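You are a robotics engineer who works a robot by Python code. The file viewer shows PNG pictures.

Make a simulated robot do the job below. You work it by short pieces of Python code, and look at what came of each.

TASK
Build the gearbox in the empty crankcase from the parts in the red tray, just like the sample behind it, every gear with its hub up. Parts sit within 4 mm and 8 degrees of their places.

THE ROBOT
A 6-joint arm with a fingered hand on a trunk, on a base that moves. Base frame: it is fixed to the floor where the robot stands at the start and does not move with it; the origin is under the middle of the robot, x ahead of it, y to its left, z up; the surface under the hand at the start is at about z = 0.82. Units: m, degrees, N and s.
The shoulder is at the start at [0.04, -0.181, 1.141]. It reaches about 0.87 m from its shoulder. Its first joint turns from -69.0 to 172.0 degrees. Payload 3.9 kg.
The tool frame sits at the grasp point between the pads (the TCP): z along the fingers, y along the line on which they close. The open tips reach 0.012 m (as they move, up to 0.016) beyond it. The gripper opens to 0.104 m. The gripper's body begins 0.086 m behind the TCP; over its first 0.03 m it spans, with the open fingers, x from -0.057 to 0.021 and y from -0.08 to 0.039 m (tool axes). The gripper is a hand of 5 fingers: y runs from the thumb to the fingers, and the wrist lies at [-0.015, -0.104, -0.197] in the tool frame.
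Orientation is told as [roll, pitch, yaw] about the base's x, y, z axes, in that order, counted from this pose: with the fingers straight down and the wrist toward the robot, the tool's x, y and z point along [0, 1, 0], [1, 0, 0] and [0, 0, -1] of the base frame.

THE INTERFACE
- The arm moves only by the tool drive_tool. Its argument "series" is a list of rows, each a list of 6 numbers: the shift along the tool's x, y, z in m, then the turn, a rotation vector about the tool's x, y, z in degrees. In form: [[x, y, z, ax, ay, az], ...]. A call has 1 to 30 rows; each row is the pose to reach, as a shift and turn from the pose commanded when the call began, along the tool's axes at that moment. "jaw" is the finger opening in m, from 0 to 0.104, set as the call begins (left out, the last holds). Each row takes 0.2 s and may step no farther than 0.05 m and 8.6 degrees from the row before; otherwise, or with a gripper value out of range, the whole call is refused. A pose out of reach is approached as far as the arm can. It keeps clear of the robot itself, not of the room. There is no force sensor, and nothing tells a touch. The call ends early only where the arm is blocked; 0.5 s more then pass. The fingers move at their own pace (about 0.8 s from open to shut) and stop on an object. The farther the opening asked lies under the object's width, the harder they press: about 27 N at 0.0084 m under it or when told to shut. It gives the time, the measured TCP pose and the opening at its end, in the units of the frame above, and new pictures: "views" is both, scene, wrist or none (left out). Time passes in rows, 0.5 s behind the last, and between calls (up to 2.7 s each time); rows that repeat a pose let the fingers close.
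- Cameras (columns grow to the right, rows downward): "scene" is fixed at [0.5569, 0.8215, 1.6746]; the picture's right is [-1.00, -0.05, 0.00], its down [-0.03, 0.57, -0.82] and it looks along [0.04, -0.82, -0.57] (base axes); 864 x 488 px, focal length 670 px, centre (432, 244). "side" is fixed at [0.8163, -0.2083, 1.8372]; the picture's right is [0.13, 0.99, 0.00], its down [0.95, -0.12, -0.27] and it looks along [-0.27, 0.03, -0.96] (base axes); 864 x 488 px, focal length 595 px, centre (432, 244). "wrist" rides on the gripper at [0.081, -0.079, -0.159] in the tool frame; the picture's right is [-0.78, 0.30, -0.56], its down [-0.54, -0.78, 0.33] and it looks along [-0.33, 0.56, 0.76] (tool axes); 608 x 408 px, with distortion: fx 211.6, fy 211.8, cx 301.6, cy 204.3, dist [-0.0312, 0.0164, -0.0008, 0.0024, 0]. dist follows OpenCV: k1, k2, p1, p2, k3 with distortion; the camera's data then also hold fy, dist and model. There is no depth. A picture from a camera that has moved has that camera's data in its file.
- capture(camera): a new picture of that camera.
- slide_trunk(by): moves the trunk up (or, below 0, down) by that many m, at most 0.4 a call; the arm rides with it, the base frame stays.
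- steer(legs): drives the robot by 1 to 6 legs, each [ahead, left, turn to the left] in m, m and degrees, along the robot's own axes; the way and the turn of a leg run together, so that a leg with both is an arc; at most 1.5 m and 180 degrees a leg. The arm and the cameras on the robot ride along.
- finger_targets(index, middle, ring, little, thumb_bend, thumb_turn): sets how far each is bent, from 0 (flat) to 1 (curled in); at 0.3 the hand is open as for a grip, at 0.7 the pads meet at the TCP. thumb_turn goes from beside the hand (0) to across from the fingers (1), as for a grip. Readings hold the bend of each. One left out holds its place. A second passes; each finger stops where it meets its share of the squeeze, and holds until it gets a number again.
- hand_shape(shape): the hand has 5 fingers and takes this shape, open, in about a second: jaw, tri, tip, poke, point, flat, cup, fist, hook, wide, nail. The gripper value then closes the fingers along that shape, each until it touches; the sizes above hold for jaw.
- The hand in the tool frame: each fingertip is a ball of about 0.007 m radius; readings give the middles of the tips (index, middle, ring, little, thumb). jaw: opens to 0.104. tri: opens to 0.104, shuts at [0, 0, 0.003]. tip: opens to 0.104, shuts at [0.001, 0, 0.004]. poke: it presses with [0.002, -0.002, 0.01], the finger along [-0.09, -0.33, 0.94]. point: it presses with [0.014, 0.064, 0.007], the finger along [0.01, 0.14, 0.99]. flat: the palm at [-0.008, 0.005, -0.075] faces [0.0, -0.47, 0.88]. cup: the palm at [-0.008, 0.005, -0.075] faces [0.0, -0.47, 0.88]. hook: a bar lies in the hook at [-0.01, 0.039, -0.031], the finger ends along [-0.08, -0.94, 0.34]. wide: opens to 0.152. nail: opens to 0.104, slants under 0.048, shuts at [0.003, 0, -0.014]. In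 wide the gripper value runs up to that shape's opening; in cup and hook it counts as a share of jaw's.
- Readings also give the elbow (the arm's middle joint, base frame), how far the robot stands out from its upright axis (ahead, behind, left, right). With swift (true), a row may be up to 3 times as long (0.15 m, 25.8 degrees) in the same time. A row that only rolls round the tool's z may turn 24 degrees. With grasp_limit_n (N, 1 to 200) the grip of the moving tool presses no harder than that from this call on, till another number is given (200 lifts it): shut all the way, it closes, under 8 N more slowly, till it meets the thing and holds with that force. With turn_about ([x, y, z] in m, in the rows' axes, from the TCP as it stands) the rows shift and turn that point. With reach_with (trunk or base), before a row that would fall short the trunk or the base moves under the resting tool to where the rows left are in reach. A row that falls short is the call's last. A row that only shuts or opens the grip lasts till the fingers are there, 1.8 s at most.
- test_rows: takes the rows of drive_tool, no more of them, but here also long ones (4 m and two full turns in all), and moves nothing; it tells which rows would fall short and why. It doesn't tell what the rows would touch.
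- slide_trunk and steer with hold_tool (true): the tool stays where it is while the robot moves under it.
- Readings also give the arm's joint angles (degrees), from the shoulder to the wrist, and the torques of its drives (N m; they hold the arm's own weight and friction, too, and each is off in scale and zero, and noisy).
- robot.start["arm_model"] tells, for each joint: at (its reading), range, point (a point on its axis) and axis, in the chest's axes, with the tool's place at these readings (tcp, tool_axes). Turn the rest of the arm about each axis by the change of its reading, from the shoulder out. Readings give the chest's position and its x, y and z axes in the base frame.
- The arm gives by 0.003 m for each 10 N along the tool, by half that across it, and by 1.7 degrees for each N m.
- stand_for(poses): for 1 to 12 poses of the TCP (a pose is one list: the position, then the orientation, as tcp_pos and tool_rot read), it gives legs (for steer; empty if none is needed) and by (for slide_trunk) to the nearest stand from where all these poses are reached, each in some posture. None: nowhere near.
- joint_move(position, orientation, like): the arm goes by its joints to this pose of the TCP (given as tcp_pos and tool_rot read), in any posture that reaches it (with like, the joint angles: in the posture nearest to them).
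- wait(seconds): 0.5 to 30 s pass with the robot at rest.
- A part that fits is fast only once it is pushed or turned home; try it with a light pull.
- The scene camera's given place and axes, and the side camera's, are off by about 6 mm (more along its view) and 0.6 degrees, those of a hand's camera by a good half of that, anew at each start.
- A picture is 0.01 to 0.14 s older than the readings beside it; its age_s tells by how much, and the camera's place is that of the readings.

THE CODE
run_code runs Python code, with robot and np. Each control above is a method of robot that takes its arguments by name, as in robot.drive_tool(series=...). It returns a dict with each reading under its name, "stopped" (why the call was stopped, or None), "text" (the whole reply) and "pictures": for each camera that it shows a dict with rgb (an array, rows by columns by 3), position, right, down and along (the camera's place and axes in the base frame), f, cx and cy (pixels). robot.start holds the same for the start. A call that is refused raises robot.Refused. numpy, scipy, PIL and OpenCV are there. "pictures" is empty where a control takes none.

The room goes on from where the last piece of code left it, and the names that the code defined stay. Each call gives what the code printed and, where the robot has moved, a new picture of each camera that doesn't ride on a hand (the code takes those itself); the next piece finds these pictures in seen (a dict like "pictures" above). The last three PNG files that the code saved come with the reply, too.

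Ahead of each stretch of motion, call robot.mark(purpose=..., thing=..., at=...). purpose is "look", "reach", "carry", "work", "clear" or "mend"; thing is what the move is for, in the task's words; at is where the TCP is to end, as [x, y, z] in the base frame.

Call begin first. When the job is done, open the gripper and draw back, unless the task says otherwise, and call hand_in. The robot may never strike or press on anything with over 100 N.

Request:
begin()

```text
The code runs in /workdir/runs/start0.
t: 0.0
tcp_pos: [0.4388, -0.2495, 1.0705]
tool_rot: [0.1, 0.1, 0.0]
grip_width: 0.1036
shape: jaw
bend: [0.3, 0.3, 0.3, 0.3, 0.3, 0.97]
fingertips: [[0.0067, 0.0581, 0.0031], [-0.0111, 0.0594, 0.0035], [-0.0278, 0.0589, 0.0004], [-0.0429, 0.0568, -0.0187], [-0.0003, -0.0588, 0.0021]]
joint angles: [6.0, 145.9, 0.0, 140.7, 83.1, -26.7, 75.3]
joint torques: [8.85, 6.27, -0.67, -6.09, -0.81, 0.28, 0.04]
elbow: [0.0703, -0.3678, 1.4136]
trunk travel left (down, up): [-0.25, 0.207]
robot x, y, heading: [0.0014, 0.0055, -0.2]
stands out: [0.515, 0.284, 0.284, 0.446]
chest position: [0.0019, -0.0026, 1.1434]
chest axes: [[0.9935, 0.0003, -0.1141], [0.0, 1.0, 0.0029], [0.1141, -0.0029, 0.9935]]
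at 0 s; pictures: scene, side
```

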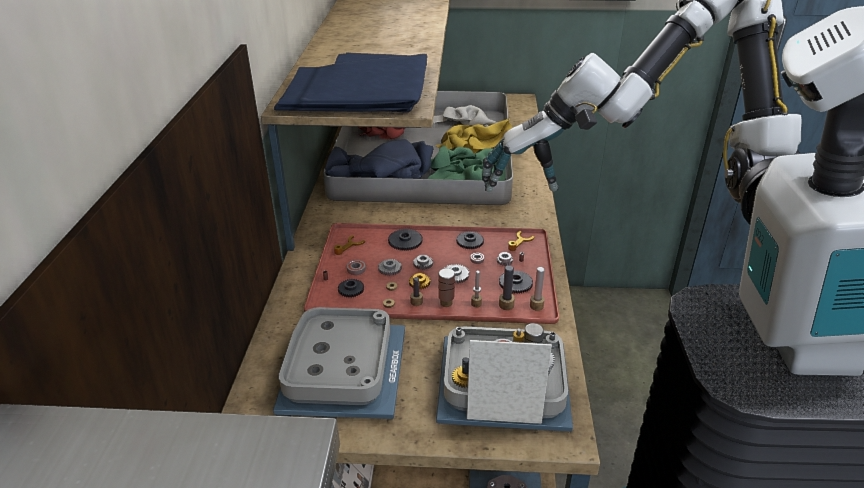

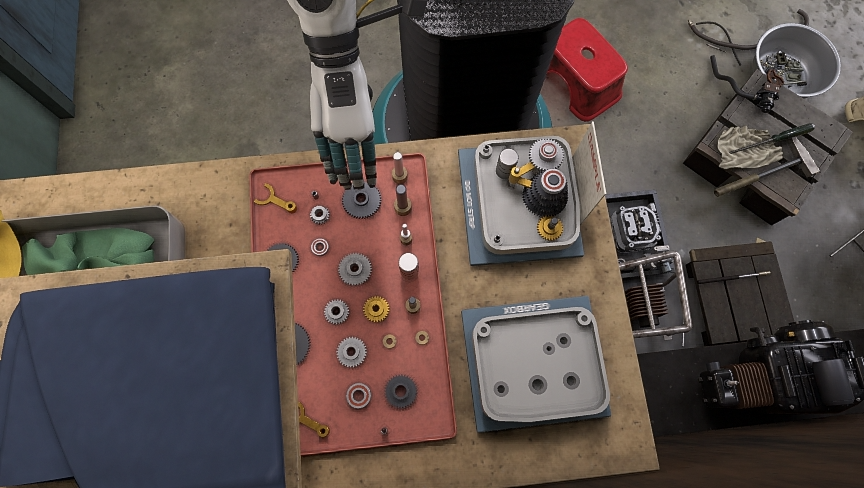

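```python
import numpy as np, cv2, json
from PIL import Image
print(robot.start.keys())
print(robot.start['arm_model'])
print(robot.start['text'])
P=robot.start['pictures']
for k,v in P.items():
    print(k,{a:b for a,b in v.items() if a!='rgb'})
def crop(img,x0,y0,x1,y1,s,name):
    im=Image.fromarray(img[y0:y1,x0:x1]).resize(((x1-x0)*s,(y1-y0)*s),Image.LANCZOS)
    im.save(name); return im
w=robot.capture(camera='wrist')
print(w.keys())
W0=w['pictures']['wrist']
print({a:b for a,b in W0.items() if a!='rgb'})
crop(W0['rgb'],0,0,608,408,2,'w.png')
crop(P['side']['rgb'],450,110,630,280,6,'a.png')
crop(P['scene']['rgb'],420,300,590,440,7,'b.png')
```

```text
dict_keys(['stopped', 'text', 't', 'tcp_pos', 'tool_rot', 'grip_width', 'shape', 'bend', 'fingertips', 'joint angles', 'joint torques', 'elbow', 'trunk travel left (down, up)', 'robot x, y, heading', 'stands out', 'chest position', 'chest axes', 'pictures', 'arm_model'])
{'at': [6.04, 145.93, 0.0, 140.67, 83.12, -26.68, 75.25], 'range': [[-66.0, 170.0], [-23.0, 147.0], [0.0, 0.0], [2.0, 144.0], [-164.0, 164.0], [-115.0, 115.0], [-172.0, 172.0]], 'point': [[0.0389, -0.1083, 0.0013], [0.0388, -0.178, 0.0015], [0.0301, -0.2334, 0.0834], [0.0394, -0.3626, 0.2778], [0.1284, -0.3313, 0.2405], [0.3156, -0.258, 0.164], [0.3535, -0.2581, 0.1241]], 'axis': [[-0.0003, -1.0, 0.0029], [-0.9944, 0.0, -0.1061], [0.0, 0.0, 0.0], [-0.0592, 0.83, 0.5547], [0.6984, 0.4314, -0.5711], [0.7011, -0.2516, 0.6672], [0.6887, -0.0034, -0.725]], 'slides': [False, False, False, False, False, False, False], 'tcp': [0.4418, -0.2438, -0.0202], 'tool_axes': [[0.0002, 1.0, -0.0045], [0.9935, 0.0004, 0.1137], [0.1137, -0.0045, -0.9935]]}
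t: 0.0
tcp_pos: [0.4388, -0.2495, 1.0705]
tool_rot: [0.1, 0.1, 0.0]
grip_width: 0.1036
shape: jaw
bend: [0.3, 0.3, 0.3, 0.3, 0.3, 0.97]
fingertips: [[0.0067, 0.0581, 0.0031], [-0.0111, 0.0594, 0.0035], [-0.0278, 0.0589, 0.0004], [-0.0429, 0.0568, -0.0187], [-0.0003, -0.0588, 0.0021]]
joint angles: [6.0, 145.9, 0.0, 140.7, 83.1, -26.7, 75.3]
joint torques: [8.85, 6.27, -0.67, -6.09, -0.81, 0.28, 0.04]
elbow: [0.0703, -0.3678, 1.4136]
trunk travel left (down, up): [-0.25, 0.207]
robot x, y, heading: [0.0014, 0.0055, -0.2]
stands out: [0.515, 0.284, 0.284, 0.446]
chest position: [0.0019, -0.0026, 1.1434]
chest axes: [[0.9935, 0.0003, -0.1141], [0.0, 1.0, 0.0029], [0.1141, -0.0029, 0.9935]]
scene {'position': array([0.5569, 0.8215, 1.6746]), 'right': array([-0.9989, -0.0464,  0.    ]), 'down': array([-0.0266,  0.5734, -0.8189]), 'along': array([ 0.038, -0.818, -0.574]), 'f': 670.4, 'cx': 432.0, 'cy': 244.0, 'age_s': 0.038}
wrist {'position': array([ 0.3596, -0.1689,  1.2297]), 'right': array([ 0.2967, -0.7773,  0.5549]), 'down': array([-0.7765, -0.5345, -0.3336]), 'along': array([ 0.5559, -0.3319, -0.7621]), 'f': 211.6, 'cx': 301.6, 'cy': 204.3, 'fy': 211.8, 'dist': array([-0.0312,  0.0164, -0.0008,  0.0024,  0.    ]), 'model': 'radial', 'age_s': 0.046}
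side {'position': array([ 0.8163, -0.2083,  1.8372]), 'right': array([0.1276, 0.9918, 0.    ]), 'down': array([ 0.9539, -0.1227, -0.2739]), 'along': array([-0.2716,  0.0349, -0.9618]), 'f': 595.0, 'cx': 432.0, 'cy': 244.0, 'age_s': 0.09}
dict_keys(['stopped', 'text', 'taken', 'pictures'])
{'position': array([ 0.3596, -0.1689,  1.2297]), 'right': array([ 0.2967, -0.7773,  0.5549]), 'down': array([-0.7765, -0.5345, -0.3336]), 'along': array([ 0.5559, -0.3319, -0.7621]), 'f': 211.6, 'cx': 301.6, 'cy': 204.3, 'fy': 211.8, 'dist': array([-0.0312,  0.0164, -0.0008,  0.0024,  0.    ]), 'model': 'radial', 'age_s': 0.046}
at 0 s; pictures: w.png, a.png, b.png
```

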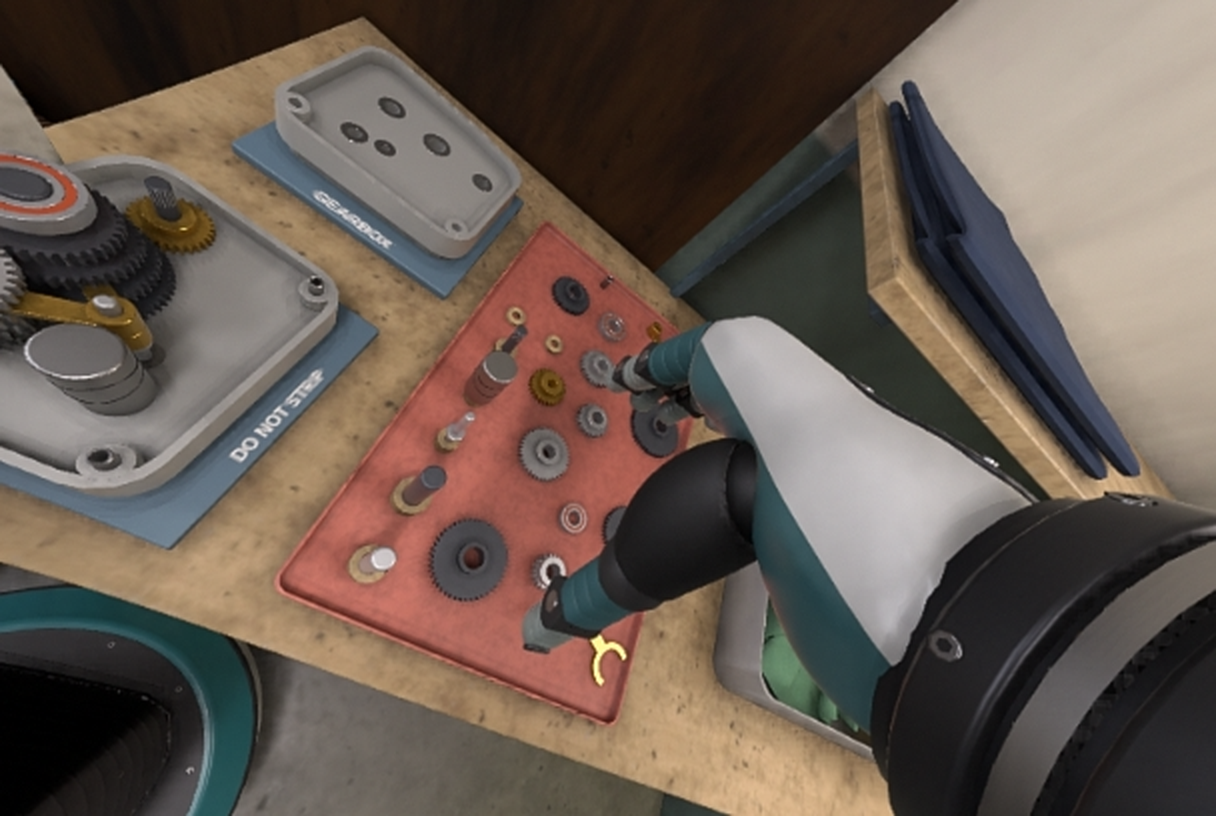

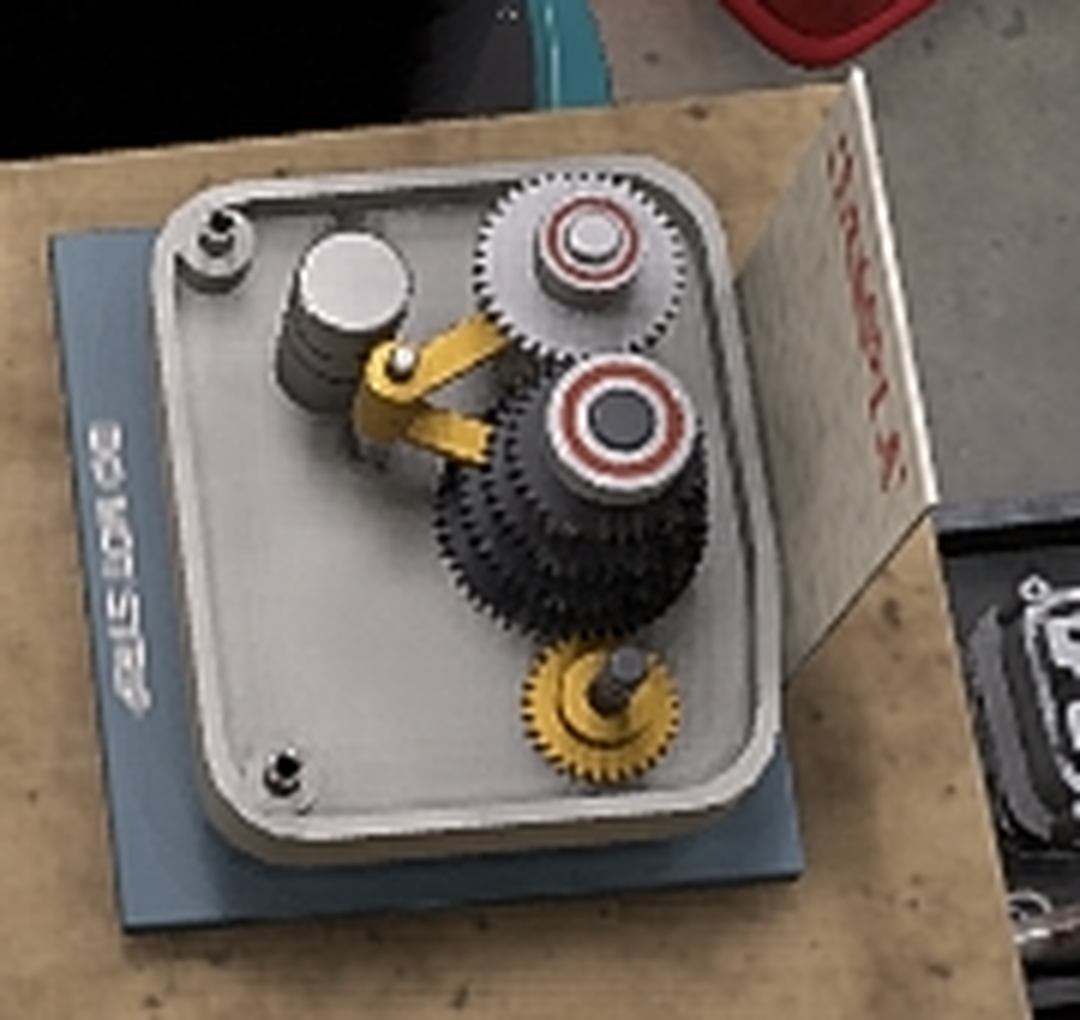

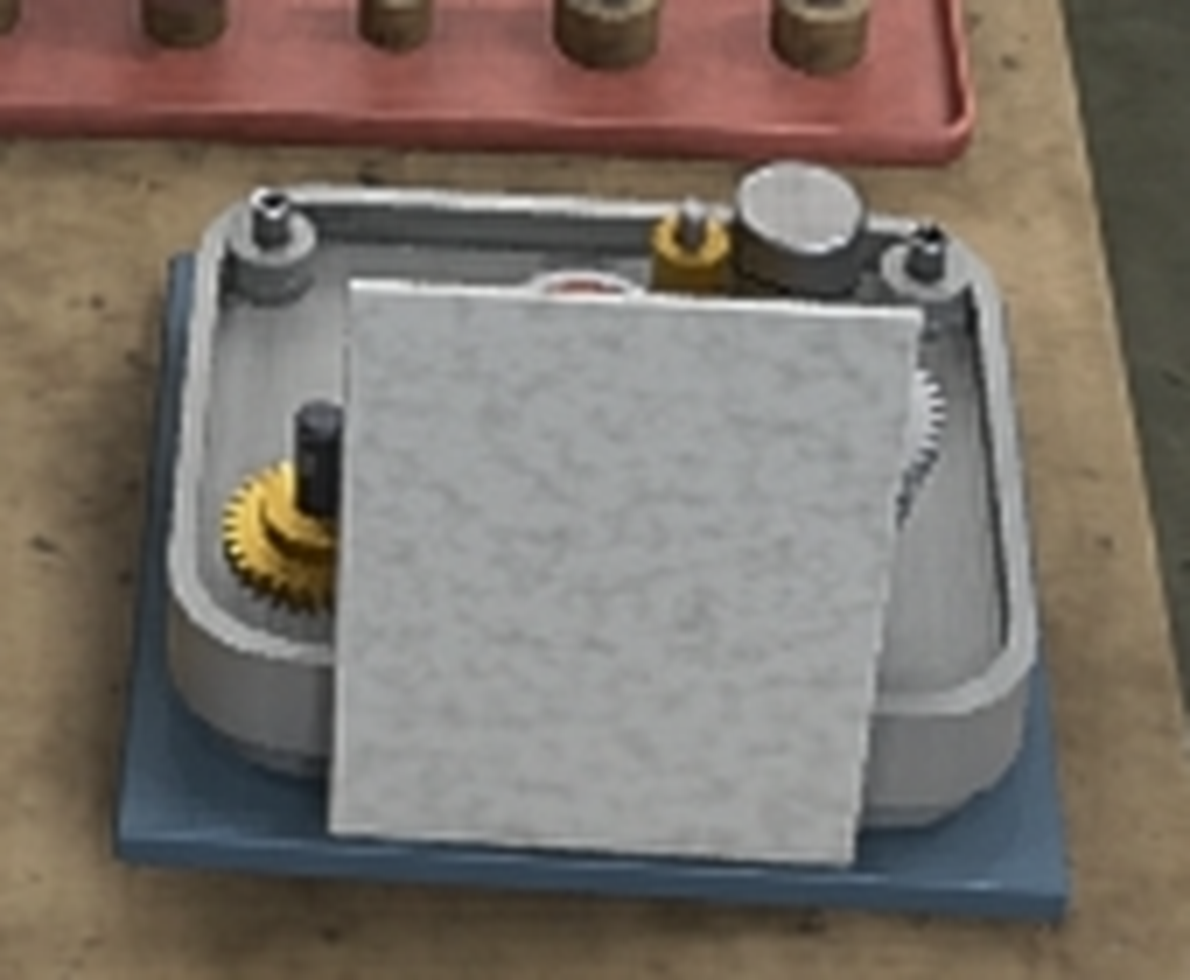

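```python
def avg(cam,n=6):
    ims=[]
    for i in range(n):
        p=robot.capture(camera=cam)['pictures'][cam]
        ims.append(p['rgb'].astype(np.float32))
    p=dict(p); p['rgb']=np.clip(np.mean(ims,0)+0.5,0,255).astype(np.uint8); p['fl']=np.mean(ims,0)
    p['sd']=float(np.std(ims,0).mean())
    return p
S0=avg('scene'); D0=avg('side'); W0=avg('wrist')
print(S0['sd'],D0['sd'],W0['sd'])
crop(S0['rgb'],300,215,565,330,6,'a.png')
crop(D0['rgb'],240,140,460,460,4,'b.png')
crop(D0['rgb'],450,285,630,440,6,'c.png')
```

```text
0.6615617871284485 0.6590299010276794 2.7754859924316406
at 0 s; pictures: a.png, b.png, c.png
```

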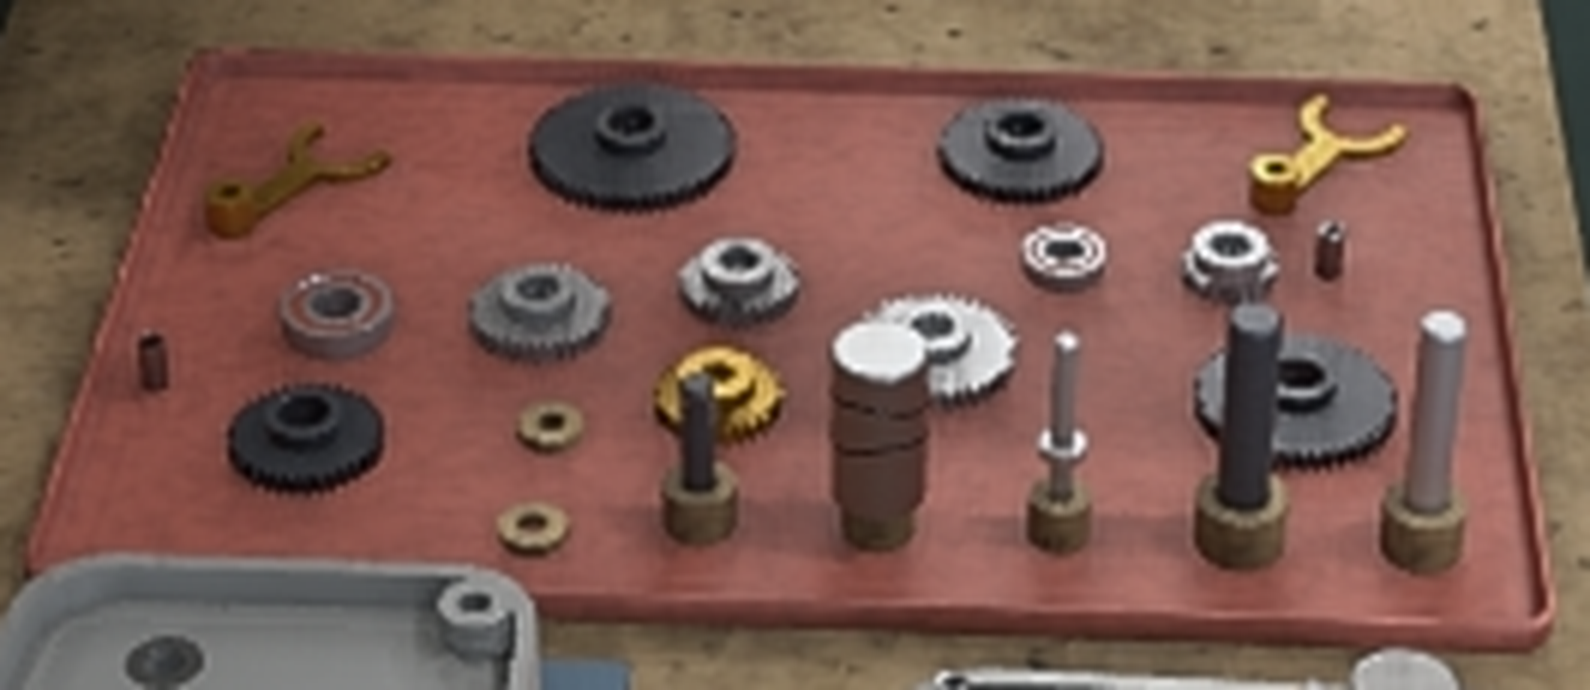

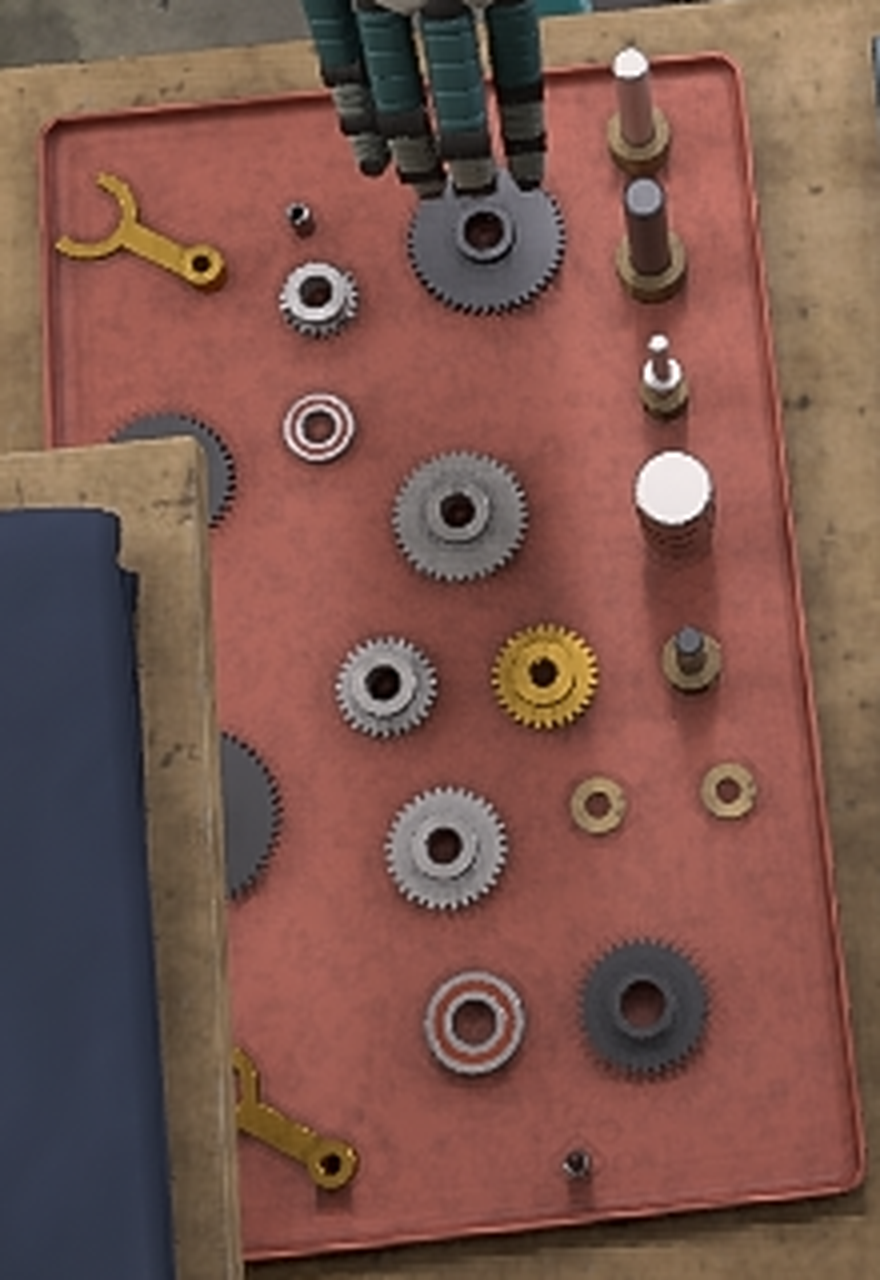

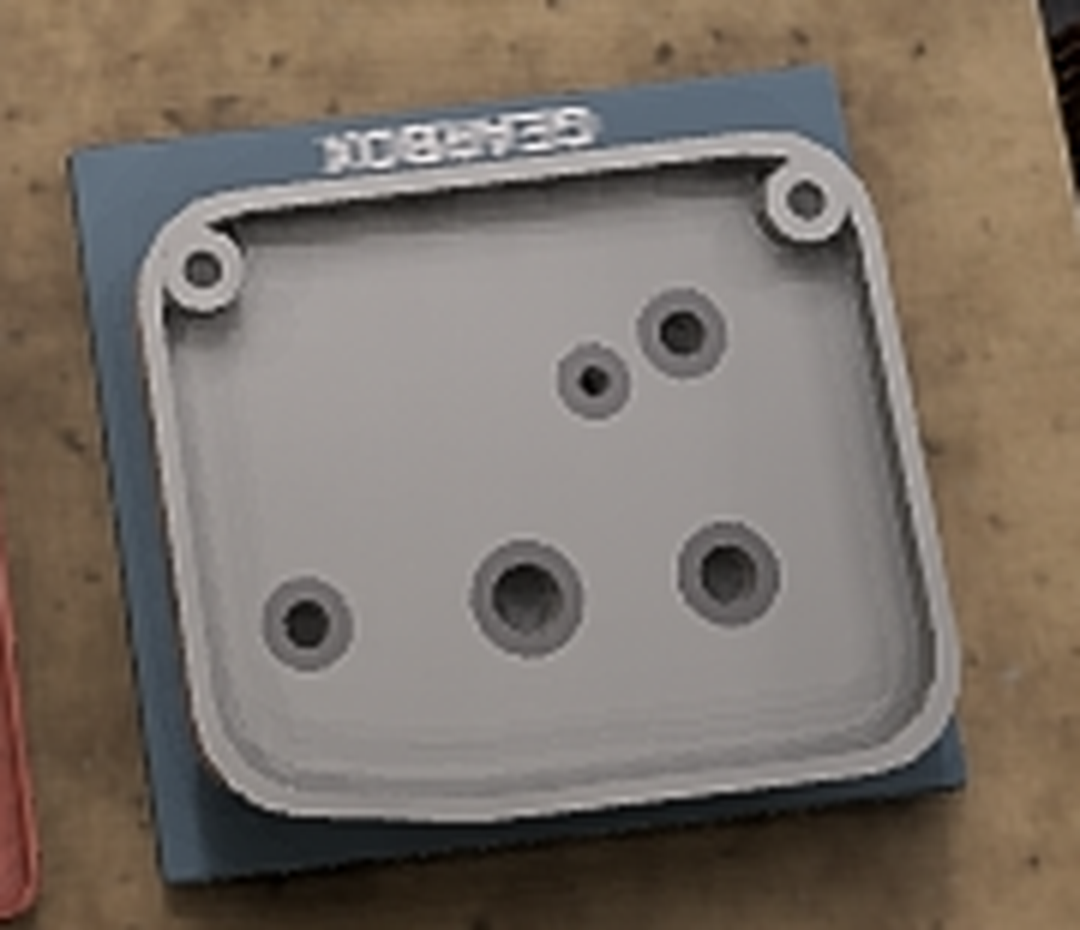

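```python
import os
print(os.cpu_count())
W0=avg('wrist',16)
def cropf(p,x0,y0,x1,y1,s,name,gamma=1.0,gain=1.0):
    img=p['fl'] if 'fl' in p else p['rgb'].astype(np.float32)
    a=img[y0:y1,x0:x1]
    a=cv2.resize(a,None,fx=s,fy=s,interpolation=cv2.INTER_CUBIC)
    a=np.clip(gain*255*(np.clip(a,0,255)/255)**gamma,0,255).astype(np.uint8)
    if name: Image.fromarray(a).save(name)
    return a
cropf(W0,0,60,190,260,6,'a.png',0.7)
cropf(D0,485,130,585,250,10,'b.png',0.6)
cropf(W0,160,120,350,370,5,'c.png',0.8)
```

```text
2
at 0 s; pictures: a.png, b.png, c.png
```

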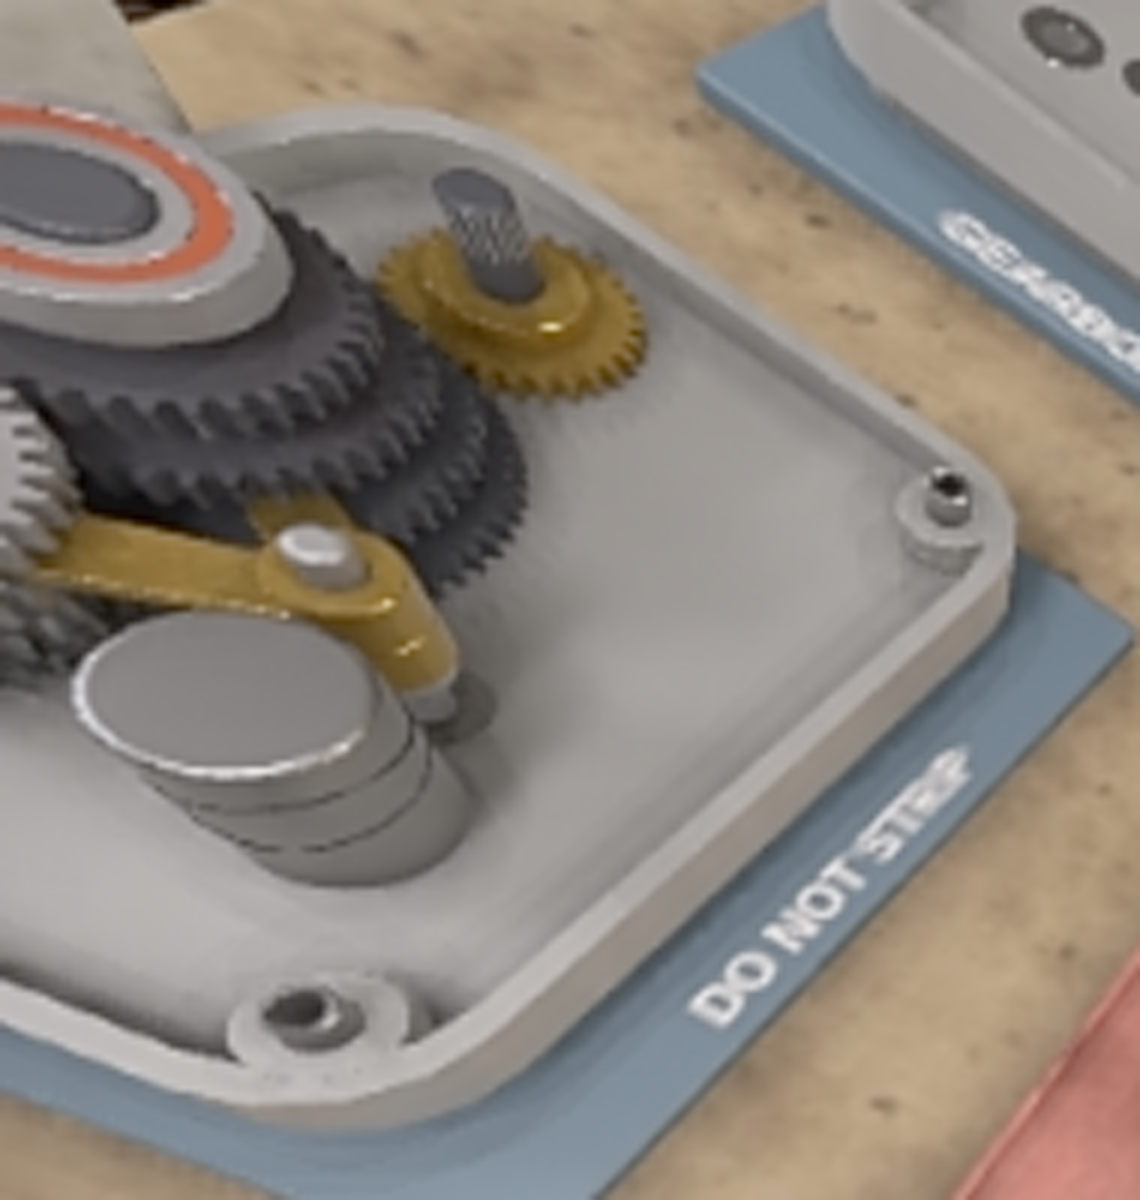

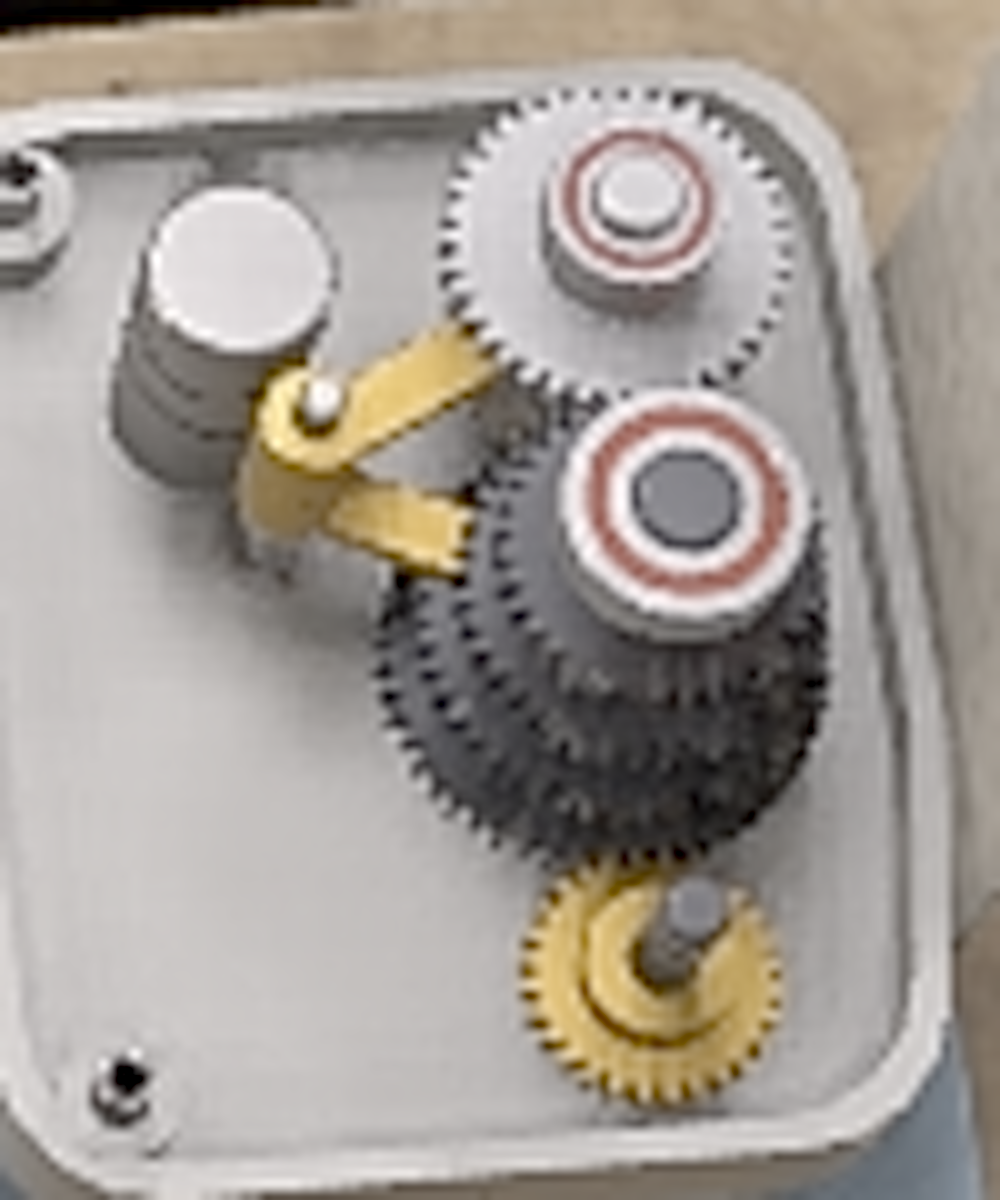

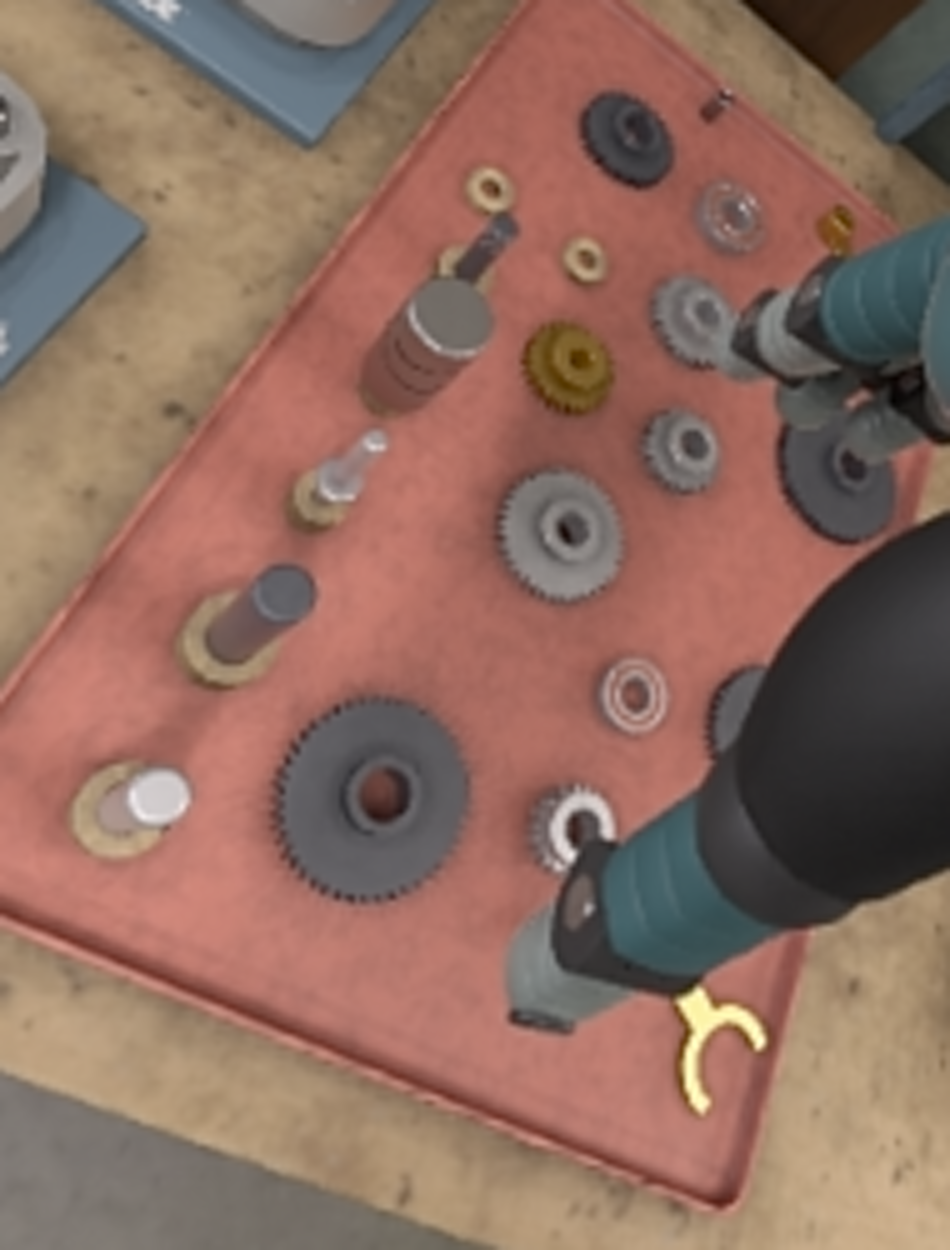

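```python
from scipy.spatial.transform import Rotation as Rot
from scipy.optimize import least_squares
from scipy import ndimage as ndi
np.set_printoptions(precision=4,suppress=True,linewidth=160)
class Cam:
    def __init__(s,p):
        s.pos=np.array(p['position'],float); R=np.array([p['right'],p['down'],p['along']],float)
        u,_,vt=np.linalg.svd(R); s.R=u@vt
        s.f=p['f']; s.fy=p.get('fy',p['f']); s.cx=p['cx']; s.cy=p['cy']; s.dist=np.array(p.get('dist',np.zeros(5)),float)
        s.img=p['fl'] if 'fl' in p else p['rgb'].astype(np.float32)
    def copy(s):
        import copy; return copy.copy(s)
    def proj(s,X):
        X=np.asarray(X,float); c=(X-s.pos)@s.R.T
        x=c[...,0]/c[...,2]; y=c[...,1]/c[...,2]; k1,k2,p1,p2,k3=s.dist
        r2=x*x+y*y; d=1+k1*r2+k2*r2*r2
        xd=x*d+2*p1*x*y+p2*(r2+2*x*x); yd=y*d+p1*(r2+2*y*y)+2*p2*x*y
        return np.stack([s.f*xd+s.cx,s.fy*yd+s.cy],-1)
    def ray(s,uv):
        uv=np.asarray(uv,float); xd=(uv[...,0]-s.cx)/s.f; yd=(uv[...,1]-s.cy)/s.fy
        x=xd.copy(); y=yd.copy(); k1,k2,p1,p2,k3=s.dist
        for i in range(25):
            r2=x*x+y*y; d=1+k1*r2+k2*r2*r2
            x=(xd-2*p1*x*y-p2*(r2+2*x*x))/d; y=(yd-p1*(r2+2*y*y)-2*p2*x*y)/d
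        v=np.stack([x,y,np.ones_like(x)],-1)@s.R
        return v/np.linalg.norm(v,axis=-1,keepdims=True)
    def onz(s,uv,z):
        v=s.ray(uv); t=(z-s.pos[2])/v[...,2]; return s.pos+v*t[...,None]
def tri(obs):
    A=np.zeros((3,3)); b=np.zeros(3)
    for c,uv in obs:
        v=c.ray(uv); M=np.eye(3)-np.outer(v,v); A+=M; b+=M@c.pos
    X=np.linalg.solve(A,b)
    return X,[np.round(c.proj(X)-uv,1) for c,uv in obs]
cS,cD,cW=Cam(S0),Cam(D0),Cam(W0)
sS=lambda x,y:(300+x/6,215+y/6)
sD=lambda x,y:(240+x/4,140+y/4)
sW=lambda x,y:(160+x/5,120+y/5)
feat={'in_top':(sS(1443,325),sD(630,63),sW(158,797)),
'out_top':(sS(1255,320),sD(645,197),sW(284,594)),
'rod_top':(sS(1066,342),sD(658,344),sW(373,441)),
'drum_top':(sS(880,350),sD(673,487),sW(450,316)),
'kick_top':(sS(697,380),sD(689,640),sW(503,226)),
'd2':(sS(1300,374),sD(484,231),sW(384,794)),
's4':(sS(933,325),sD(457,510),sW(570,529)),
's2':(sS(738,259),sD(383,682),sW(692,443)),
's3':(sS(539,290),sD(444,846),sW(709,313)),
'gold':(sS(718,372),sD(543,673),sW(580,357)),
'd4':(sS(304,409),sD(643,1004),sW(637,128)),
'bS':(sS(1064,249),sD(318,427),sW(636,696)),
'bL':(sS(337,302),sD(474,1021),sW(736,212)),
'ringA':(sS(549,422),sD(598,804),sW(587,260)),
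'ringB':(sS(533,523),sD(729,790),sW(491,188)),
's1':(sS(1230,244),sD(317,291),sW(582,826)),
}
for k,(a,b,c) in feat.items():
    X,e=tri([(cS,a),(cD,b),(cW,c)]); X2,e2=tri([(cS,a),(cD,b)])
    print(k,X,e,X2,e2)
```

```text
in_top [ 0.3936 -0.2067  0.9023] [array([ 2.1, -0.4]), array([3.8, 1.8]), array([4.4, 1.5])] [ 0.3929 -0.212   0.8995] [array([ 2.1, -0.9]), array([0.7, 2.4])]
out_top [ 0.4551 -0.2073  0.9025] [array([ 1.1, -0.8]), array([3.8, 1.8]), array([2.7, 2.5])] [ 0.4532 -0.2127  0.8984] [array([ 1.7, -0.7]), array([0.6, 2. ])]
rod_top [ 0.5162 -0.2083  0.8919] [array([ 0.3, -1.2]), array([4.5, 1.6]), array([2. , 3.2])] [ 0.5136 -0.2149  0.8853] [array([ 1.5, -0.5]), array([0.6, 1.7])]
drum_top [ 0.5767 -0.209   0.8874] [array([-0.2, -1.8]), array([4.8, 1.5]), array([1.2, 3.5])] [ 0.5738 -0.2159  0.8788] [array([ 1.4, -0.4]), array([0.5, 1.6])]
kick_top [ 0.6371 -0.21    0.8728] [array([-0.7, -2. ]), array([4.8, 0.9]), array([0.9, 3.4])] [ 0.6345 -0.2173  0.8628] [array([ 0.9, -0.2]), array([0.4, 1.1])]
d2 [ 0.431  -0.2827  0.8223] [array([ 0.9, -0.4]), array([3.1, 1.8]), array([1.9, 2. ])] [ 0.4291 -0.2876  0.8191] [array([ 1.5, -0.6]), array([0.6, 1.8])]
s4 [ 0.5597 -0.3058  0.8241] [array([ 0. , -1.4]), array([3.7, 2. ]), array([0.7, 2.6])] [ 0.5567 -0.312   0.8171] [array([ 1.4, -0.5]), array([0.6, 1.7])]
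s2 [ 0.6315 -0.3438  0.825 ] [array([-0.5, -2.3]), array([4. , 2.1]), array([-0.1,  2.8])] [ 0.628  -0.351   0.8147] [array([ 1.3, -0.4]), array([0.6, 1.7])]
s3 [ 0.7029 -0.3242  0.8255] [array([-1.3, -3.2]), array([4. , 1.5]), array([-0.9,  2.9])] [ 0.6997 -0.3318  0.812 ] [array([ 0.8, -0.2]), array([0.3, 1. ])]
gold [ 0.6353 -0.2748  0.8266] [array([-1. , -2.2]), array([4.3, 1.3]), array([0.2, 3.1])] [ 0.6321 -0.2821  0.8159] [array([ 0.9, -0.2]), array([0.4, 1.1])]
d4 [ 0.776  -0.247   0.8289] [array([-1.6, -2.9]), array([4.8, 0.3]), array([-0.1,  3.1])] [ 0.7744 -0.2553  0.815 ] [array([ 0.2, -0. ]), array([0.1, 0.3])]
bS [ 0.512  -0.3667  0.8142] [array([ 0.4, -1.3]), array([2.6, 2.5]), array([0.2, 2. ])] [ 0.5092 -0.3709  0.8093] [array([ 1.6, -0.6]), array([0.7, 2. ])]
bL [ 0.7749 -0.3173  0.8239] [array([-1.6, -3.6]), array([4.8, 1.1]), array([-0.8,  3.2])] [ 0.7727 -0.3266  0.8078] [array([ 0.6, -0.1]), array([0.2, 0.7])]
ringA [ 0.6925 -0.2579  0.8171] [array([-1. , -2.6]), array([4.3, 1.3]), array([-0.2,  3. ])] [ 0.6897 -0.2652  0.805 ] [array([ 0.9, -0.2]), array([0.4, 1.1])]
ringB [ 0.6929 -0.201   0.819 ] [array([-1.3, -2.5]), array([4.7, 0.6]), array([0.3, 3.3])] [ 0.6904 -0.2087  0.8066] [array([ 0.6, -0.1]), array([0.2, 0.6])]
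s1 [ 0.4514 -0.3612  0.8216] [array([ 1., -1.]), array([2.6, 2.8]), array([0.7, 2. ])] [ 0.449  -0.3649  0.8185] [array([ 1.9, -0.8]), array([0.8, 2.3])]
at 0 s; pictures: none, as the robot has not moved
```

```python
cropf(S0,265,295,415,425,8,'a.png',0.9)
cropf(W0,110,10,280,160,7,'b.png',0.9)
cropf(S0,440,30,640,210,6,'c.png',0.8)
```

```text
at 0 s; pictures: a.png, b.png, c.png
```

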